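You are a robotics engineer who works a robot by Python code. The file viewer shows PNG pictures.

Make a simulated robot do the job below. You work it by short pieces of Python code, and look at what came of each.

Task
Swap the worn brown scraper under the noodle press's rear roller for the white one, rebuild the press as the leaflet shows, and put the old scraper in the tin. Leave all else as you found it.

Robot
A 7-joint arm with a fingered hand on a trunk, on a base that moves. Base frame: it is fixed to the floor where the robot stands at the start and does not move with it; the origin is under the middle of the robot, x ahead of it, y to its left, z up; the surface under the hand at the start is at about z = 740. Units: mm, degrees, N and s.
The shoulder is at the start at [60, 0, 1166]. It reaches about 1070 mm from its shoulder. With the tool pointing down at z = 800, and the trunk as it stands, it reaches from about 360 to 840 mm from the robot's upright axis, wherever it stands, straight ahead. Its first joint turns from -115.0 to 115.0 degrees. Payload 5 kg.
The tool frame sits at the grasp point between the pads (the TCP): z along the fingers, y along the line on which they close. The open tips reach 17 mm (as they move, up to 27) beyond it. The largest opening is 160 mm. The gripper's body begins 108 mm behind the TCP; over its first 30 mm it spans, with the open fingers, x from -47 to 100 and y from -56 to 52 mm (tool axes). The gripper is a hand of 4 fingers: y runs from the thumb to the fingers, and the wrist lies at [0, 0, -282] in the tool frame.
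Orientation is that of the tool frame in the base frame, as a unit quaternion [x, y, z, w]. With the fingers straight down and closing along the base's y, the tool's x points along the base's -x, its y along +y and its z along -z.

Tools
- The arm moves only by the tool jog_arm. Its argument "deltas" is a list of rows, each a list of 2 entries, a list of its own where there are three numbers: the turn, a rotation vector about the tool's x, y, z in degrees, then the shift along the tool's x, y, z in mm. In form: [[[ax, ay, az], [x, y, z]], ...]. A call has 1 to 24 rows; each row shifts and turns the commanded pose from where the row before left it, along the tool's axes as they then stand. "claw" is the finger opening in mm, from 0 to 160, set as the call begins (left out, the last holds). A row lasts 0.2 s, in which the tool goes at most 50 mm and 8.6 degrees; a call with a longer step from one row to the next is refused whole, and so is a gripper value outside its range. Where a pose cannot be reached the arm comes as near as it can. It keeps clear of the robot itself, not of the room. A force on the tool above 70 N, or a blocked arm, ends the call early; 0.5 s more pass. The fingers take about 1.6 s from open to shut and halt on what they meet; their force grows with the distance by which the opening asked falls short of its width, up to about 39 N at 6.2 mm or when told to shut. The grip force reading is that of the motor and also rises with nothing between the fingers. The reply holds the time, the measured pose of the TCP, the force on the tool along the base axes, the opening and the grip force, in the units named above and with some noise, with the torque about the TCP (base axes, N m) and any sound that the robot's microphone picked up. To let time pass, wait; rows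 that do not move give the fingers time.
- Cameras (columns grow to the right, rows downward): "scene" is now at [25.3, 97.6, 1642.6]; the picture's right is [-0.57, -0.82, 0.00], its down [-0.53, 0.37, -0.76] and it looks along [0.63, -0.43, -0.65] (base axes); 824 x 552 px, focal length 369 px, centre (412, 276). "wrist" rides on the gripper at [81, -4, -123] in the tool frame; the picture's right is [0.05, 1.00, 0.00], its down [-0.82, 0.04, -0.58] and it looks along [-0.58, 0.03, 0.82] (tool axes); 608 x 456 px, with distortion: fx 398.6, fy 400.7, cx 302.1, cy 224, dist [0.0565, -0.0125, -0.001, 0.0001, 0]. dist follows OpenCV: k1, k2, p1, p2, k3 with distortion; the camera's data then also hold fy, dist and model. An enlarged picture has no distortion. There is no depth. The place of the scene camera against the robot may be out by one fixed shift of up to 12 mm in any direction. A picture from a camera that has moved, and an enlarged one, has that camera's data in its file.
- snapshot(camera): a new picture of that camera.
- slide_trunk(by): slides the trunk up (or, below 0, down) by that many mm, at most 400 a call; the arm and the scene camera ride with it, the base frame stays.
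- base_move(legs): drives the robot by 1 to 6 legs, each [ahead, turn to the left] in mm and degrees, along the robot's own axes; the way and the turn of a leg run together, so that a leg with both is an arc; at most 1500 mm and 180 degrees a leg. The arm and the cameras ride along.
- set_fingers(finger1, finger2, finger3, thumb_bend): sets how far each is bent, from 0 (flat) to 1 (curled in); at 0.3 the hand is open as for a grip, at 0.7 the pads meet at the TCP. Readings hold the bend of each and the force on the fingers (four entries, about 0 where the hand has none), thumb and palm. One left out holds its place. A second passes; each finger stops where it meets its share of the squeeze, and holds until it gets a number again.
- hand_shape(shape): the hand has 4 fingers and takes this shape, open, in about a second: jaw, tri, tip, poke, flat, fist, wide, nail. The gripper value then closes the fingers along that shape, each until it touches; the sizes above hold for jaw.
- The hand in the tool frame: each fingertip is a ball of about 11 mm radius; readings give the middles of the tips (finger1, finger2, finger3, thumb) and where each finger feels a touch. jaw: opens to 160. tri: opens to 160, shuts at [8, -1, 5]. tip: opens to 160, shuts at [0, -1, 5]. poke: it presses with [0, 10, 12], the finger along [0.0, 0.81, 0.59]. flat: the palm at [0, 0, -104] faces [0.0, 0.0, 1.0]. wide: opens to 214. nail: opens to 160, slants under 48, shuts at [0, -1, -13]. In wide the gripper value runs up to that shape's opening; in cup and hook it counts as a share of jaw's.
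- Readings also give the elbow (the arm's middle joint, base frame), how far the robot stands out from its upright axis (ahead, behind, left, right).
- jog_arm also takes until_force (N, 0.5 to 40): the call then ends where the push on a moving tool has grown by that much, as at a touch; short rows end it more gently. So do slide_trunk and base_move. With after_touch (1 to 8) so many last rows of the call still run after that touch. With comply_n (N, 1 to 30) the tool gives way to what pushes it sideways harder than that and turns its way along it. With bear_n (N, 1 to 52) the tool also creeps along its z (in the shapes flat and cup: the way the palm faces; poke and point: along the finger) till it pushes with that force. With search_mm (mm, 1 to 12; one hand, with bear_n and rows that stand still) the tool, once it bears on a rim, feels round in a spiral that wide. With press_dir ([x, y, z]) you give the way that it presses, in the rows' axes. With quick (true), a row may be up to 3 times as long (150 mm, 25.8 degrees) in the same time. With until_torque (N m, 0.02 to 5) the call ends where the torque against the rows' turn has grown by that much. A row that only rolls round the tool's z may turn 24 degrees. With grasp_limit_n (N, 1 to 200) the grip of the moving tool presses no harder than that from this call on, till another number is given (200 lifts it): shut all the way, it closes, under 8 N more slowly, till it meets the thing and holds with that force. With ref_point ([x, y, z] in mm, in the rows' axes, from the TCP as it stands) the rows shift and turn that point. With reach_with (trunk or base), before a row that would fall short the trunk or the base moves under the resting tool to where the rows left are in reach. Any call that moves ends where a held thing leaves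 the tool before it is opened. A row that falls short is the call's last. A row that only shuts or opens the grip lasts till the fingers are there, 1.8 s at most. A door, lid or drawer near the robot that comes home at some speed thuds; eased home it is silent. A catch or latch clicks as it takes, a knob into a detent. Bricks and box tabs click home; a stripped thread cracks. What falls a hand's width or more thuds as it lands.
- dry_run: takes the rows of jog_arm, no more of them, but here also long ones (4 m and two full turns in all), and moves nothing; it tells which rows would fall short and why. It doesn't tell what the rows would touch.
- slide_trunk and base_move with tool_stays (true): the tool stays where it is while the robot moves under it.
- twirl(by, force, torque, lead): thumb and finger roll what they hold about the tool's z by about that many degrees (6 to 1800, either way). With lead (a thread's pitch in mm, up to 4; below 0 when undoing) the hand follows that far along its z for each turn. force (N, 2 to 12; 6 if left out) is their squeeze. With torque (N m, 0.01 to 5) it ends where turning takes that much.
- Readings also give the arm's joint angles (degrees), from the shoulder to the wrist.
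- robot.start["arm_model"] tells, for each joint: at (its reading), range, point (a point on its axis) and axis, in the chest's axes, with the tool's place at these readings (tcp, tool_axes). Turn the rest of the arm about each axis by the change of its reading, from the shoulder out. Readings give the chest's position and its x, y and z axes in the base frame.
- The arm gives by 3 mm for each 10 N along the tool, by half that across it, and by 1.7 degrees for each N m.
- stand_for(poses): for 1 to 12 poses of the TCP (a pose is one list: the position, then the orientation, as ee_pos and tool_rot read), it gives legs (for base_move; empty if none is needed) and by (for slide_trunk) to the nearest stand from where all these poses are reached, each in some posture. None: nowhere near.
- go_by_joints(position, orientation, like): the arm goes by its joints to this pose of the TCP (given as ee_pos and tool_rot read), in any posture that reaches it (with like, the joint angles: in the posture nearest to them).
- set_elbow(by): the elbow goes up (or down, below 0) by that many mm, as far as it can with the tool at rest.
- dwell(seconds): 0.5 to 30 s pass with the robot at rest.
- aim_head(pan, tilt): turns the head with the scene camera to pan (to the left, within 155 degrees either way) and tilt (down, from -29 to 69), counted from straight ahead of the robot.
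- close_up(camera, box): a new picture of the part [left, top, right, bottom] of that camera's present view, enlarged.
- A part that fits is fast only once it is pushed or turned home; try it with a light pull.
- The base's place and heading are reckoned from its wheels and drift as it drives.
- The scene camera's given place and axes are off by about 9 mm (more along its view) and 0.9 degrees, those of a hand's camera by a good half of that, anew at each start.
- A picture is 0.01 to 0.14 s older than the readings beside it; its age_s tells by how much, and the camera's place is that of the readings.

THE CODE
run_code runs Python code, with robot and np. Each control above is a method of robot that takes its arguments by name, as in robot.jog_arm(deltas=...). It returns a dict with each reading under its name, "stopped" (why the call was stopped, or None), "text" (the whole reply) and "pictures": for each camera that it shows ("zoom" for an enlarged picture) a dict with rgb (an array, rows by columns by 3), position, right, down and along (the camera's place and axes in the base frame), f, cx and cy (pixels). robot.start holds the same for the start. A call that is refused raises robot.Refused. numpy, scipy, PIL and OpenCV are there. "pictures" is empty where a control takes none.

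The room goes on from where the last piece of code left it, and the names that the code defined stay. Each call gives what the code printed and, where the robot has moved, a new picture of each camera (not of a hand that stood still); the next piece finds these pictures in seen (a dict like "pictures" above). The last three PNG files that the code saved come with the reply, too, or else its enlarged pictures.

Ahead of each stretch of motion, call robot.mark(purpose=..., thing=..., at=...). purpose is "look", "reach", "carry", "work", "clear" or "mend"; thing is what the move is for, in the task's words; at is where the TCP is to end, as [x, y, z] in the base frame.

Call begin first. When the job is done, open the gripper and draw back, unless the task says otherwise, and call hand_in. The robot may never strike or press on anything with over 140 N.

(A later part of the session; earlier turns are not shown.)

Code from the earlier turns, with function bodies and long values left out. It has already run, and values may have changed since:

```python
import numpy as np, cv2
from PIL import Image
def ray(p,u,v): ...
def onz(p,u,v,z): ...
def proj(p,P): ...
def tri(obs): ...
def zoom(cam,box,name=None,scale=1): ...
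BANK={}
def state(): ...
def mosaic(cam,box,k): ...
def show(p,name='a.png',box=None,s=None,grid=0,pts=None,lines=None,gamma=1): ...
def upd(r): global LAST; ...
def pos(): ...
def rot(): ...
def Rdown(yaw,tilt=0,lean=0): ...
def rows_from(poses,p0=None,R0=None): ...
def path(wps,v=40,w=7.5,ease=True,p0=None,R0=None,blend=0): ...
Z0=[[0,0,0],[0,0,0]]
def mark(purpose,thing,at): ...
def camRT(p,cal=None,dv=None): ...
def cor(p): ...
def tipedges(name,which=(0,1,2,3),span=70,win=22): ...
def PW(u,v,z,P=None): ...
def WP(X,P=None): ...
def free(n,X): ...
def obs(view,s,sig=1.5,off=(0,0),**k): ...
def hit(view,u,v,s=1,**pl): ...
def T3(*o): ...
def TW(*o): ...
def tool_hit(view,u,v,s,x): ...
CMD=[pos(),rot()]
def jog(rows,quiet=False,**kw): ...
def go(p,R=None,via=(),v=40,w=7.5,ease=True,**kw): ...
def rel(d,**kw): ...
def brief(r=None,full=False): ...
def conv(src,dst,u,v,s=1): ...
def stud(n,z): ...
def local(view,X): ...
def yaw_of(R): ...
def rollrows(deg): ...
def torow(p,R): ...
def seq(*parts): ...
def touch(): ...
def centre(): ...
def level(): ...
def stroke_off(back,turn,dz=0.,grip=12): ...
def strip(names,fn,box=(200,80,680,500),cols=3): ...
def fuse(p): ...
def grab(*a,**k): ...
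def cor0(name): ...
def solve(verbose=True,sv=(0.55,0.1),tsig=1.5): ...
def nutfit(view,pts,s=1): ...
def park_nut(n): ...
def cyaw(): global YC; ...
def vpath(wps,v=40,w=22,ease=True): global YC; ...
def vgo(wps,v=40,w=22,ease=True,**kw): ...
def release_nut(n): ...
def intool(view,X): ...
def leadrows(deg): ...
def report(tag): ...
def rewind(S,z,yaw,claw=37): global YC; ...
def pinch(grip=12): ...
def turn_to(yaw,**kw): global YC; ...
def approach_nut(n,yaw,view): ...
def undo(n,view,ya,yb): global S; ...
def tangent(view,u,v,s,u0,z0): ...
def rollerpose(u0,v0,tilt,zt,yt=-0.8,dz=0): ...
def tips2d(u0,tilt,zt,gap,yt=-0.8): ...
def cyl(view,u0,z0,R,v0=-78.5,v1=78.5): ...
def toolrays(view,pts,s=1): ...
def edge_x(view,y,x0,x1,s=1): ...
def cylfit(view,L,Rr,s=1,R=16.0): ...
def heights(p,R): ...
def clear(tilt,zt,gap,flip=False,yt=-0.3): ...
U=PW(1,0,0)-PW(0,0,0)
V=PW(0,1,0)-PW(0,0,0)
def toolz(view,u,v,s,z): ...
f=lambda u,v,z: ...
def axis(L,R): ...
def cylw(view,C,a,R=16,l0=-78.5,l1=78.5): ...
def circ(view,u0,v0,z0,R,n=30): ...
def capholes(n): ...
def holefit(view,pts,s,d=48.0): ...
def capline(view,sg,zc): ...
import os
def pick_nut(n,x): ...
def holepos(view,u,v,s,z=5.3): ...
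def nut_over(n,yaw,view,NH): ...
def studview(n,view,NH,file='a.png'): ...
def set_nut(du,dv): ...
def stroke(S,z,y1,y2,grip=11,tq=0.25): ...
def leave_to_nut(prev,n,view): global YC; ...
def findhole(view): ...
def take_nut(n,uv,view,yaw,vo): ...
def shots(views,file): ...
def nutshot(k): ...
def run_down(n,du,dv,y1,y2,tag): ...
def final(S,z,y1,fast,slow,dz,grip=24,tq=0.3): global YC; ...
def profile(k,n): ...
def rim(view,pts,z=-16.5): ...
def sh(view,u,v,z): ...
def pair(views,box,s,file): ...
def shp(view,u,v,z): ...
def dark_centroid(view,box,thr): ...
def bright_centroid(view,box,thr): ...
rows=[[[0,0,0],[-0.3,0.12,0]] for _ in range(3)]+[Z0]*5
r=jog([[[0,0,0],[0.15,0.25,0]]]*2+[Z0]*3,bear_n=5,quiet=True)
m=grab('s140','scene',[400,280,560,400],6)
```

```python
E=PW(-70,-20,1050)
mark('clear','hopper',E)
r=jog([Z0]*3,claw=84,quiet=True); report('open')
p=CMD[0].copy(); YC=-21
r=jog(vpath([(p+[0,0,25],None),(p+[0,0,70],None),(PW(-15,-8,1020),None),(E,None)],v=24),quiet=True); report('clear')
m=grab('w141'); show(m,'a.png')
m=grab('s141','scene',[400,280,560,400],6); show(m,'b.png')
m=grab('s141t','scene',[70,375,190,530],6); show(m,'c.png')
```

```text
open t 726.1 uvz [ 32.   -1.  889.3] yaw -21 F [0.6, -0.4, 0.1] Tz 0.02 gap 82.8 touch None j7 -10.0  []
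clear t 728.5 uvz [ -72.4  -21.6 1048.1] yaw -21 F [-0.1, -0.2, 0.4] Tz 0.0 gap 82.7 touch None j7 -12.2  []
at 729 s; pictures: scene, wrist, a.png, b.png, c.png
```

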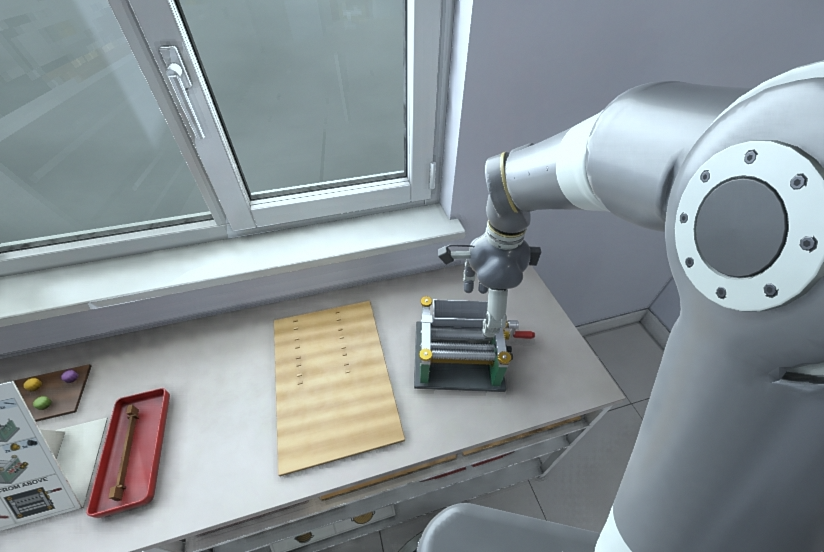

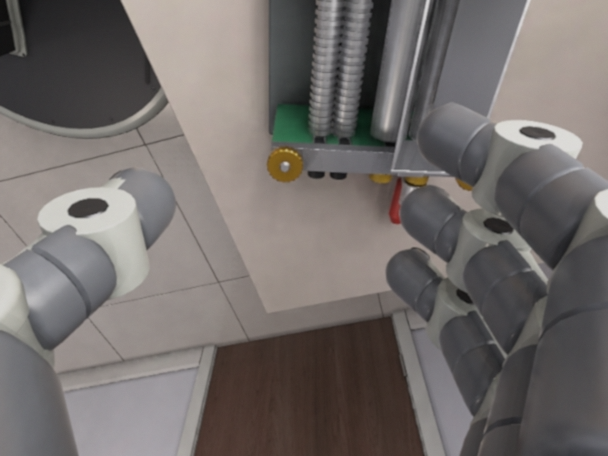

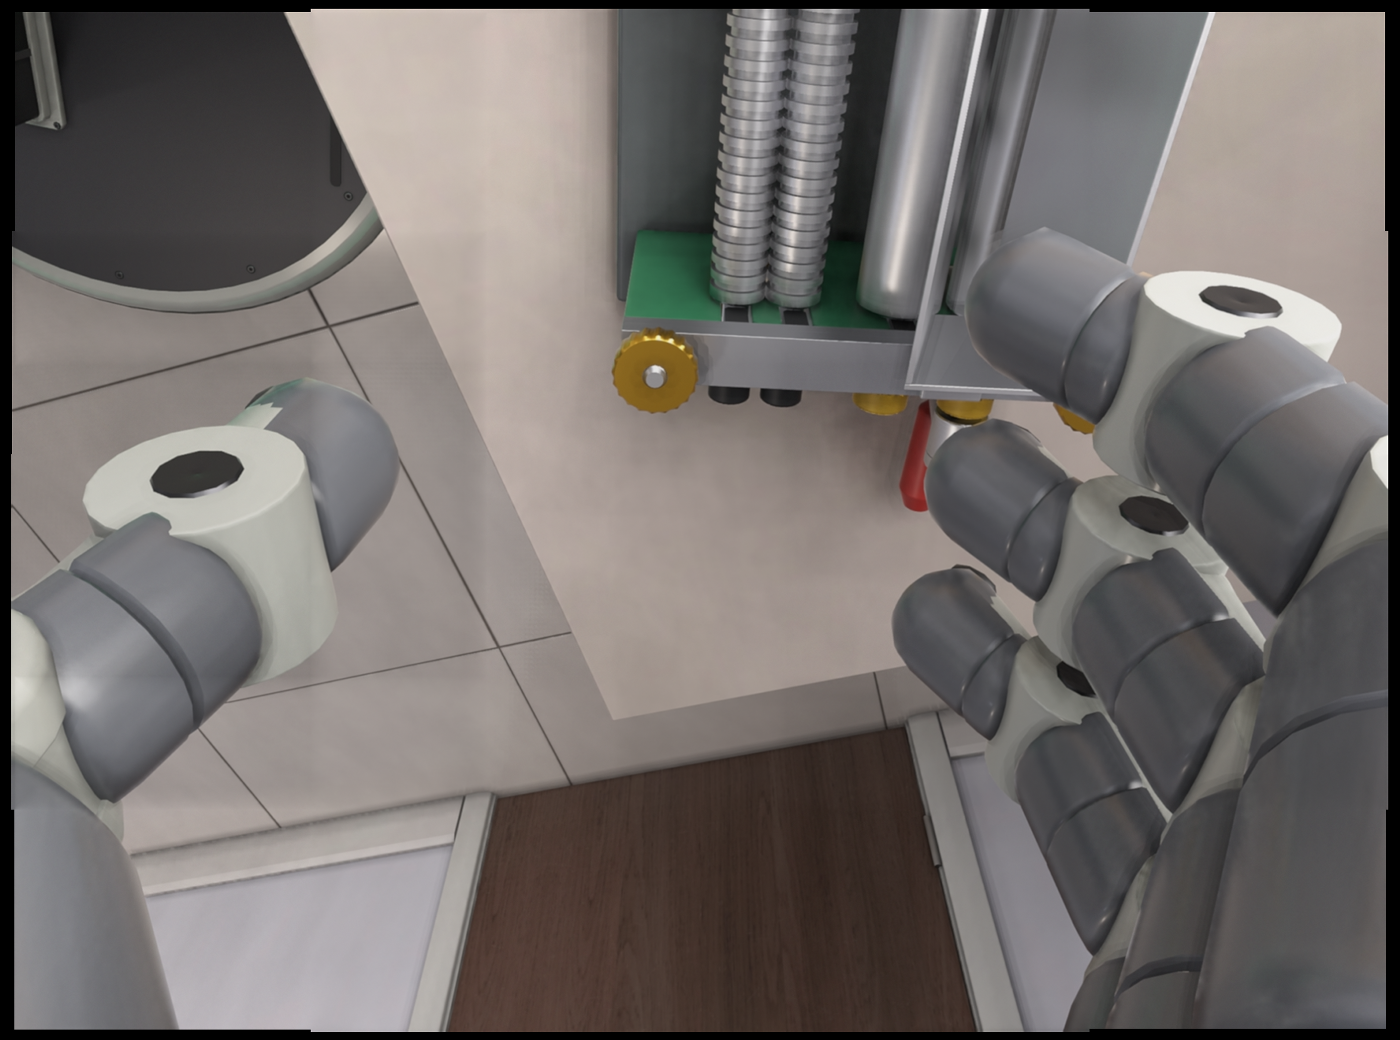

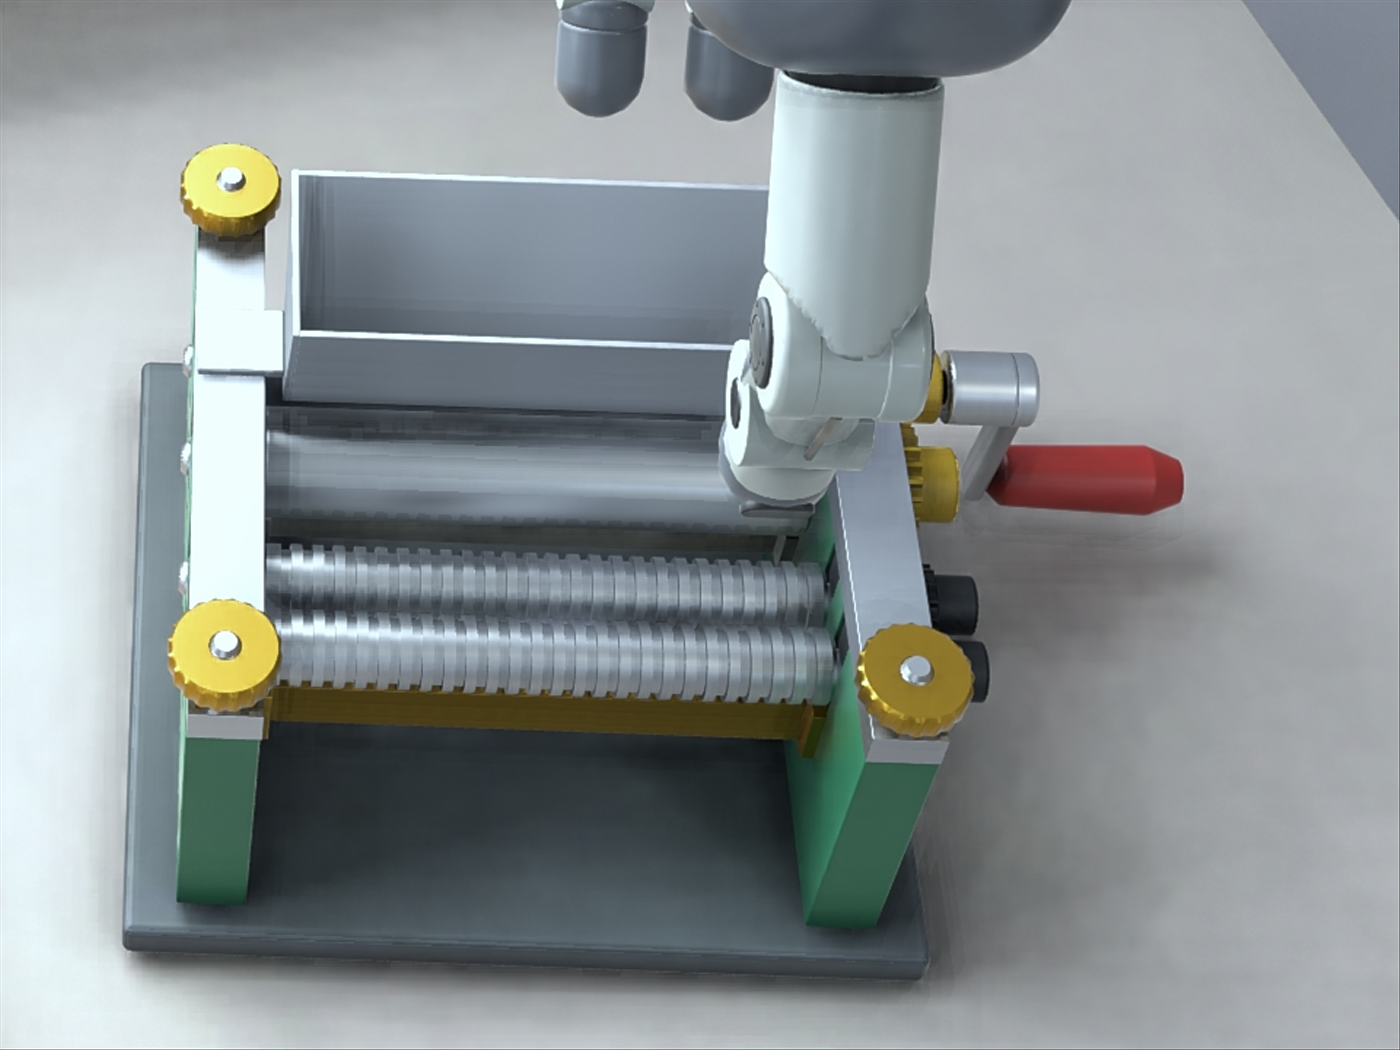

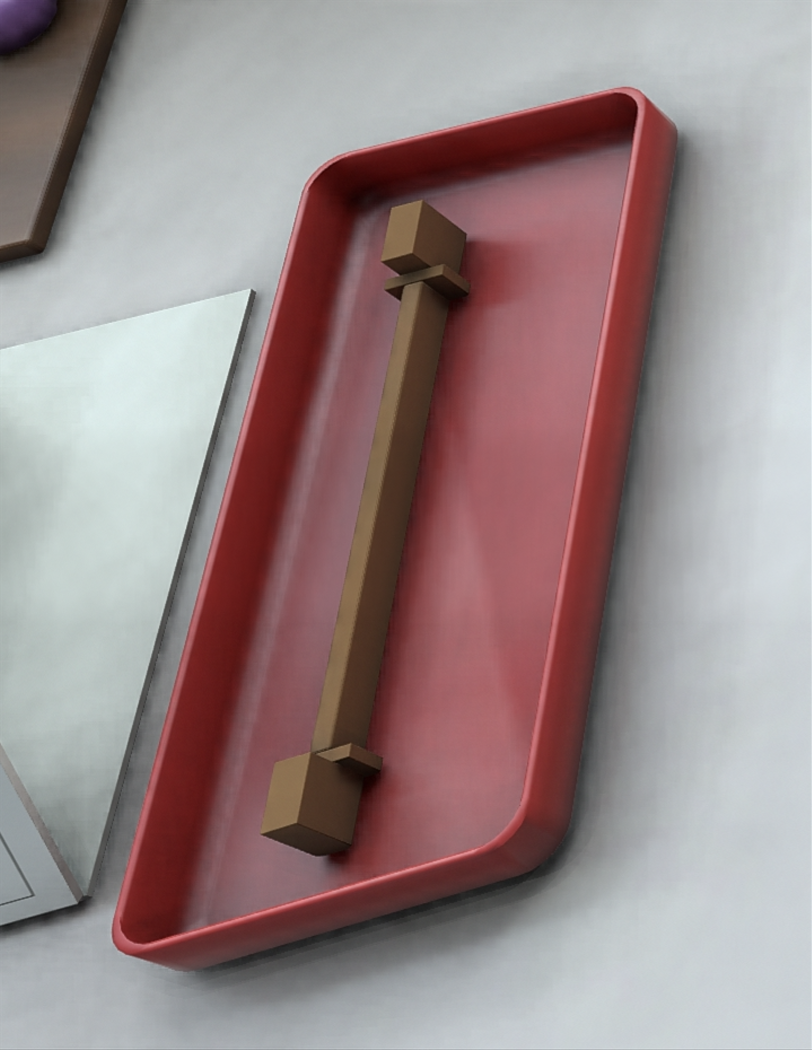

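```python
a=BANK['s2full']['rgb']; b=robot.snapshot(camera='scene')['pictures']['scene']['rgb']
Image.fromarray(np.vstack([a[230:],b[230:]])).resize((1648,1288),Image.BICUBIC).save('a.png')
pair(['s8','s134','s141'],(590,200,720,500),3.2,'b.png')
os.remove('c.png')
```

```text
at 729 s; pictures: a.png, b.png
```

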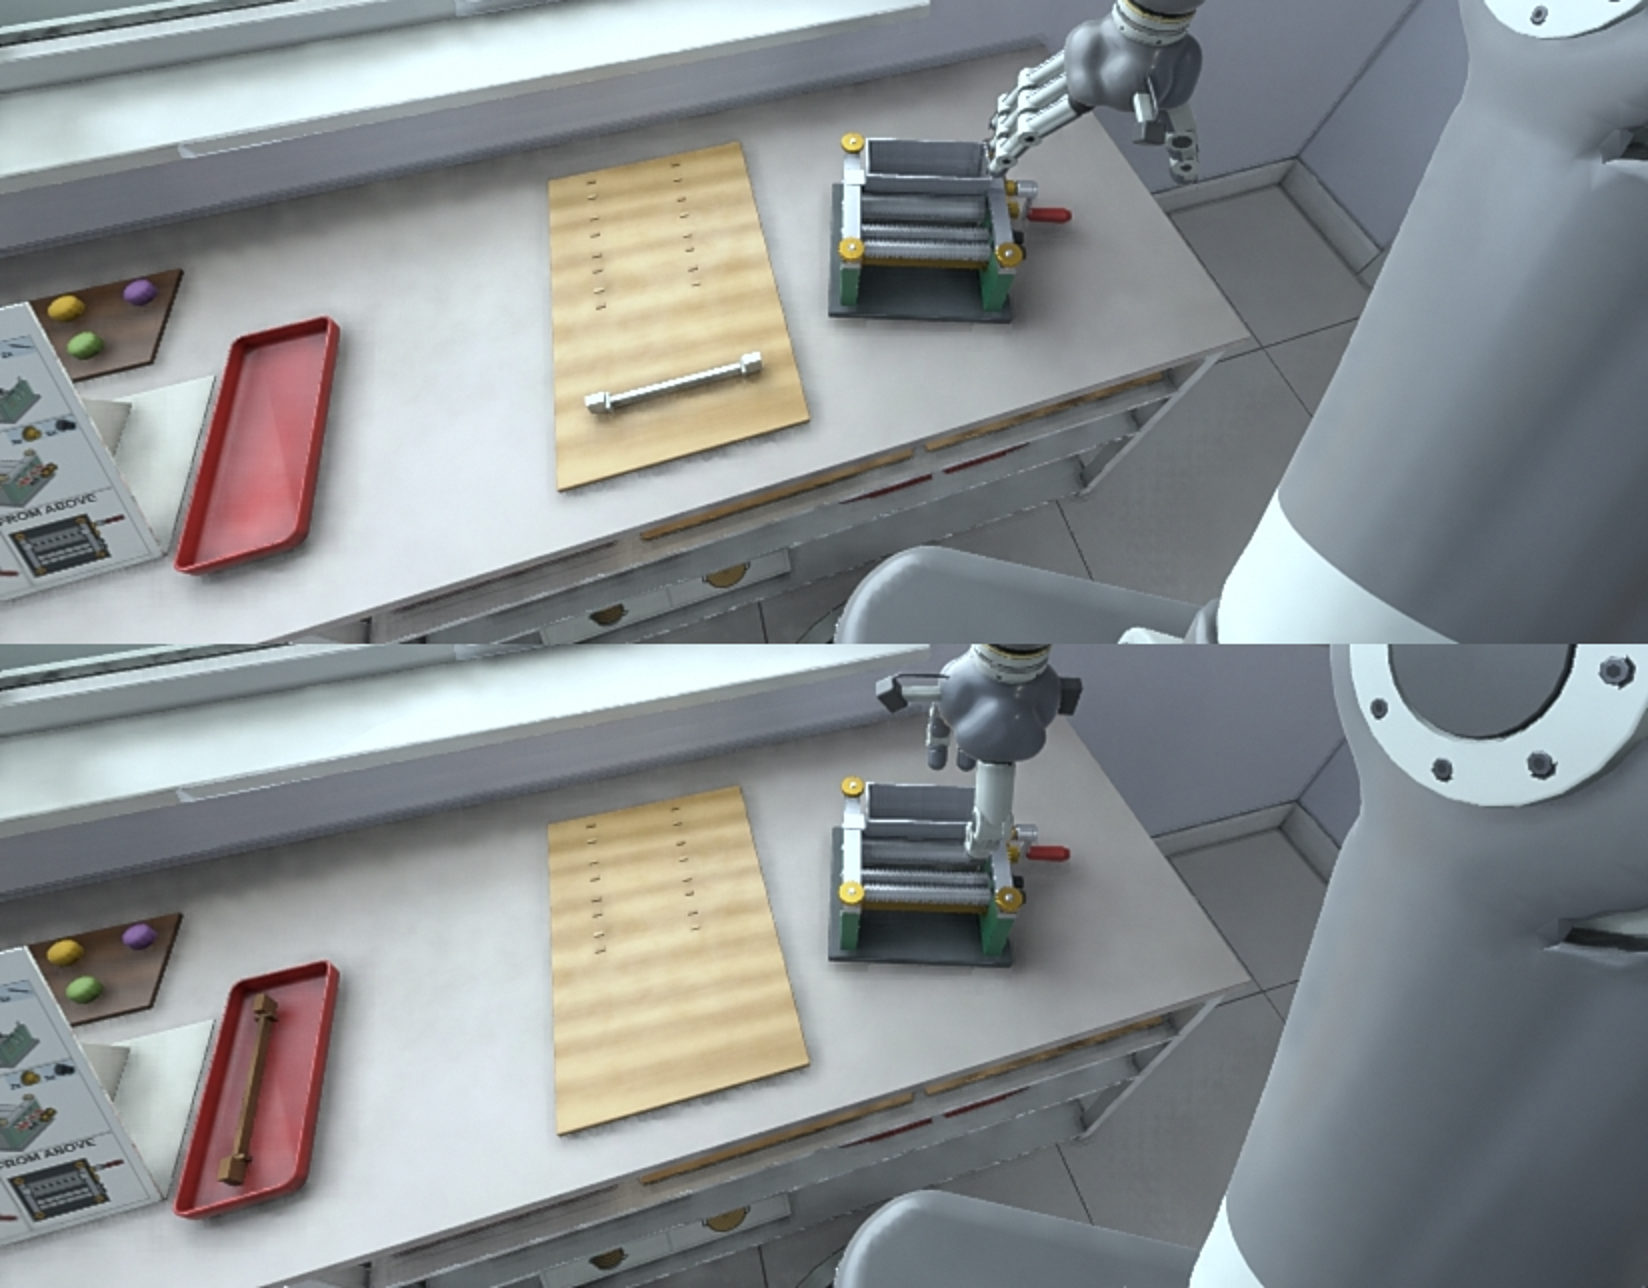

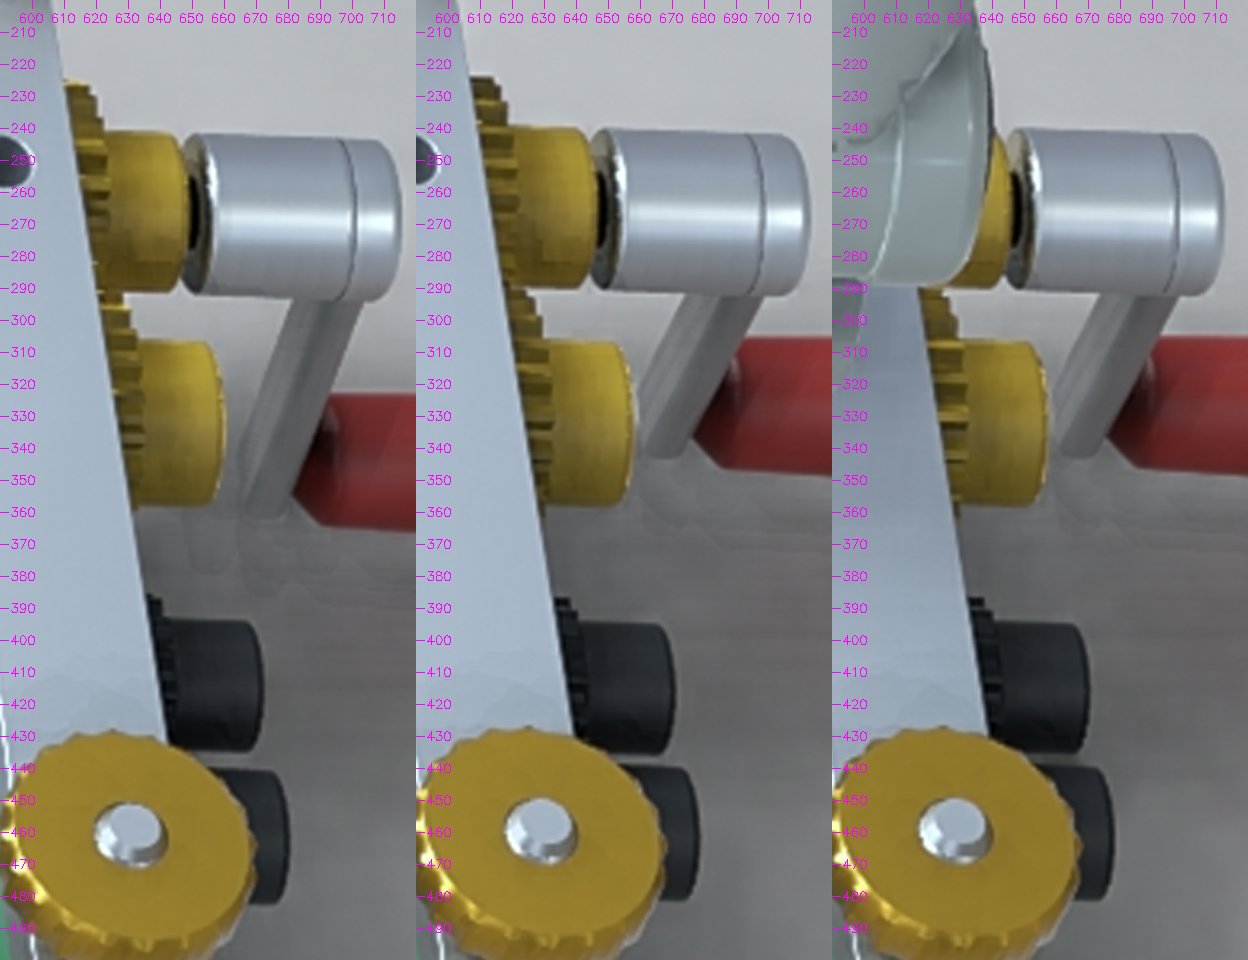

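Request:
hand_in()

```text
Handed in.
```

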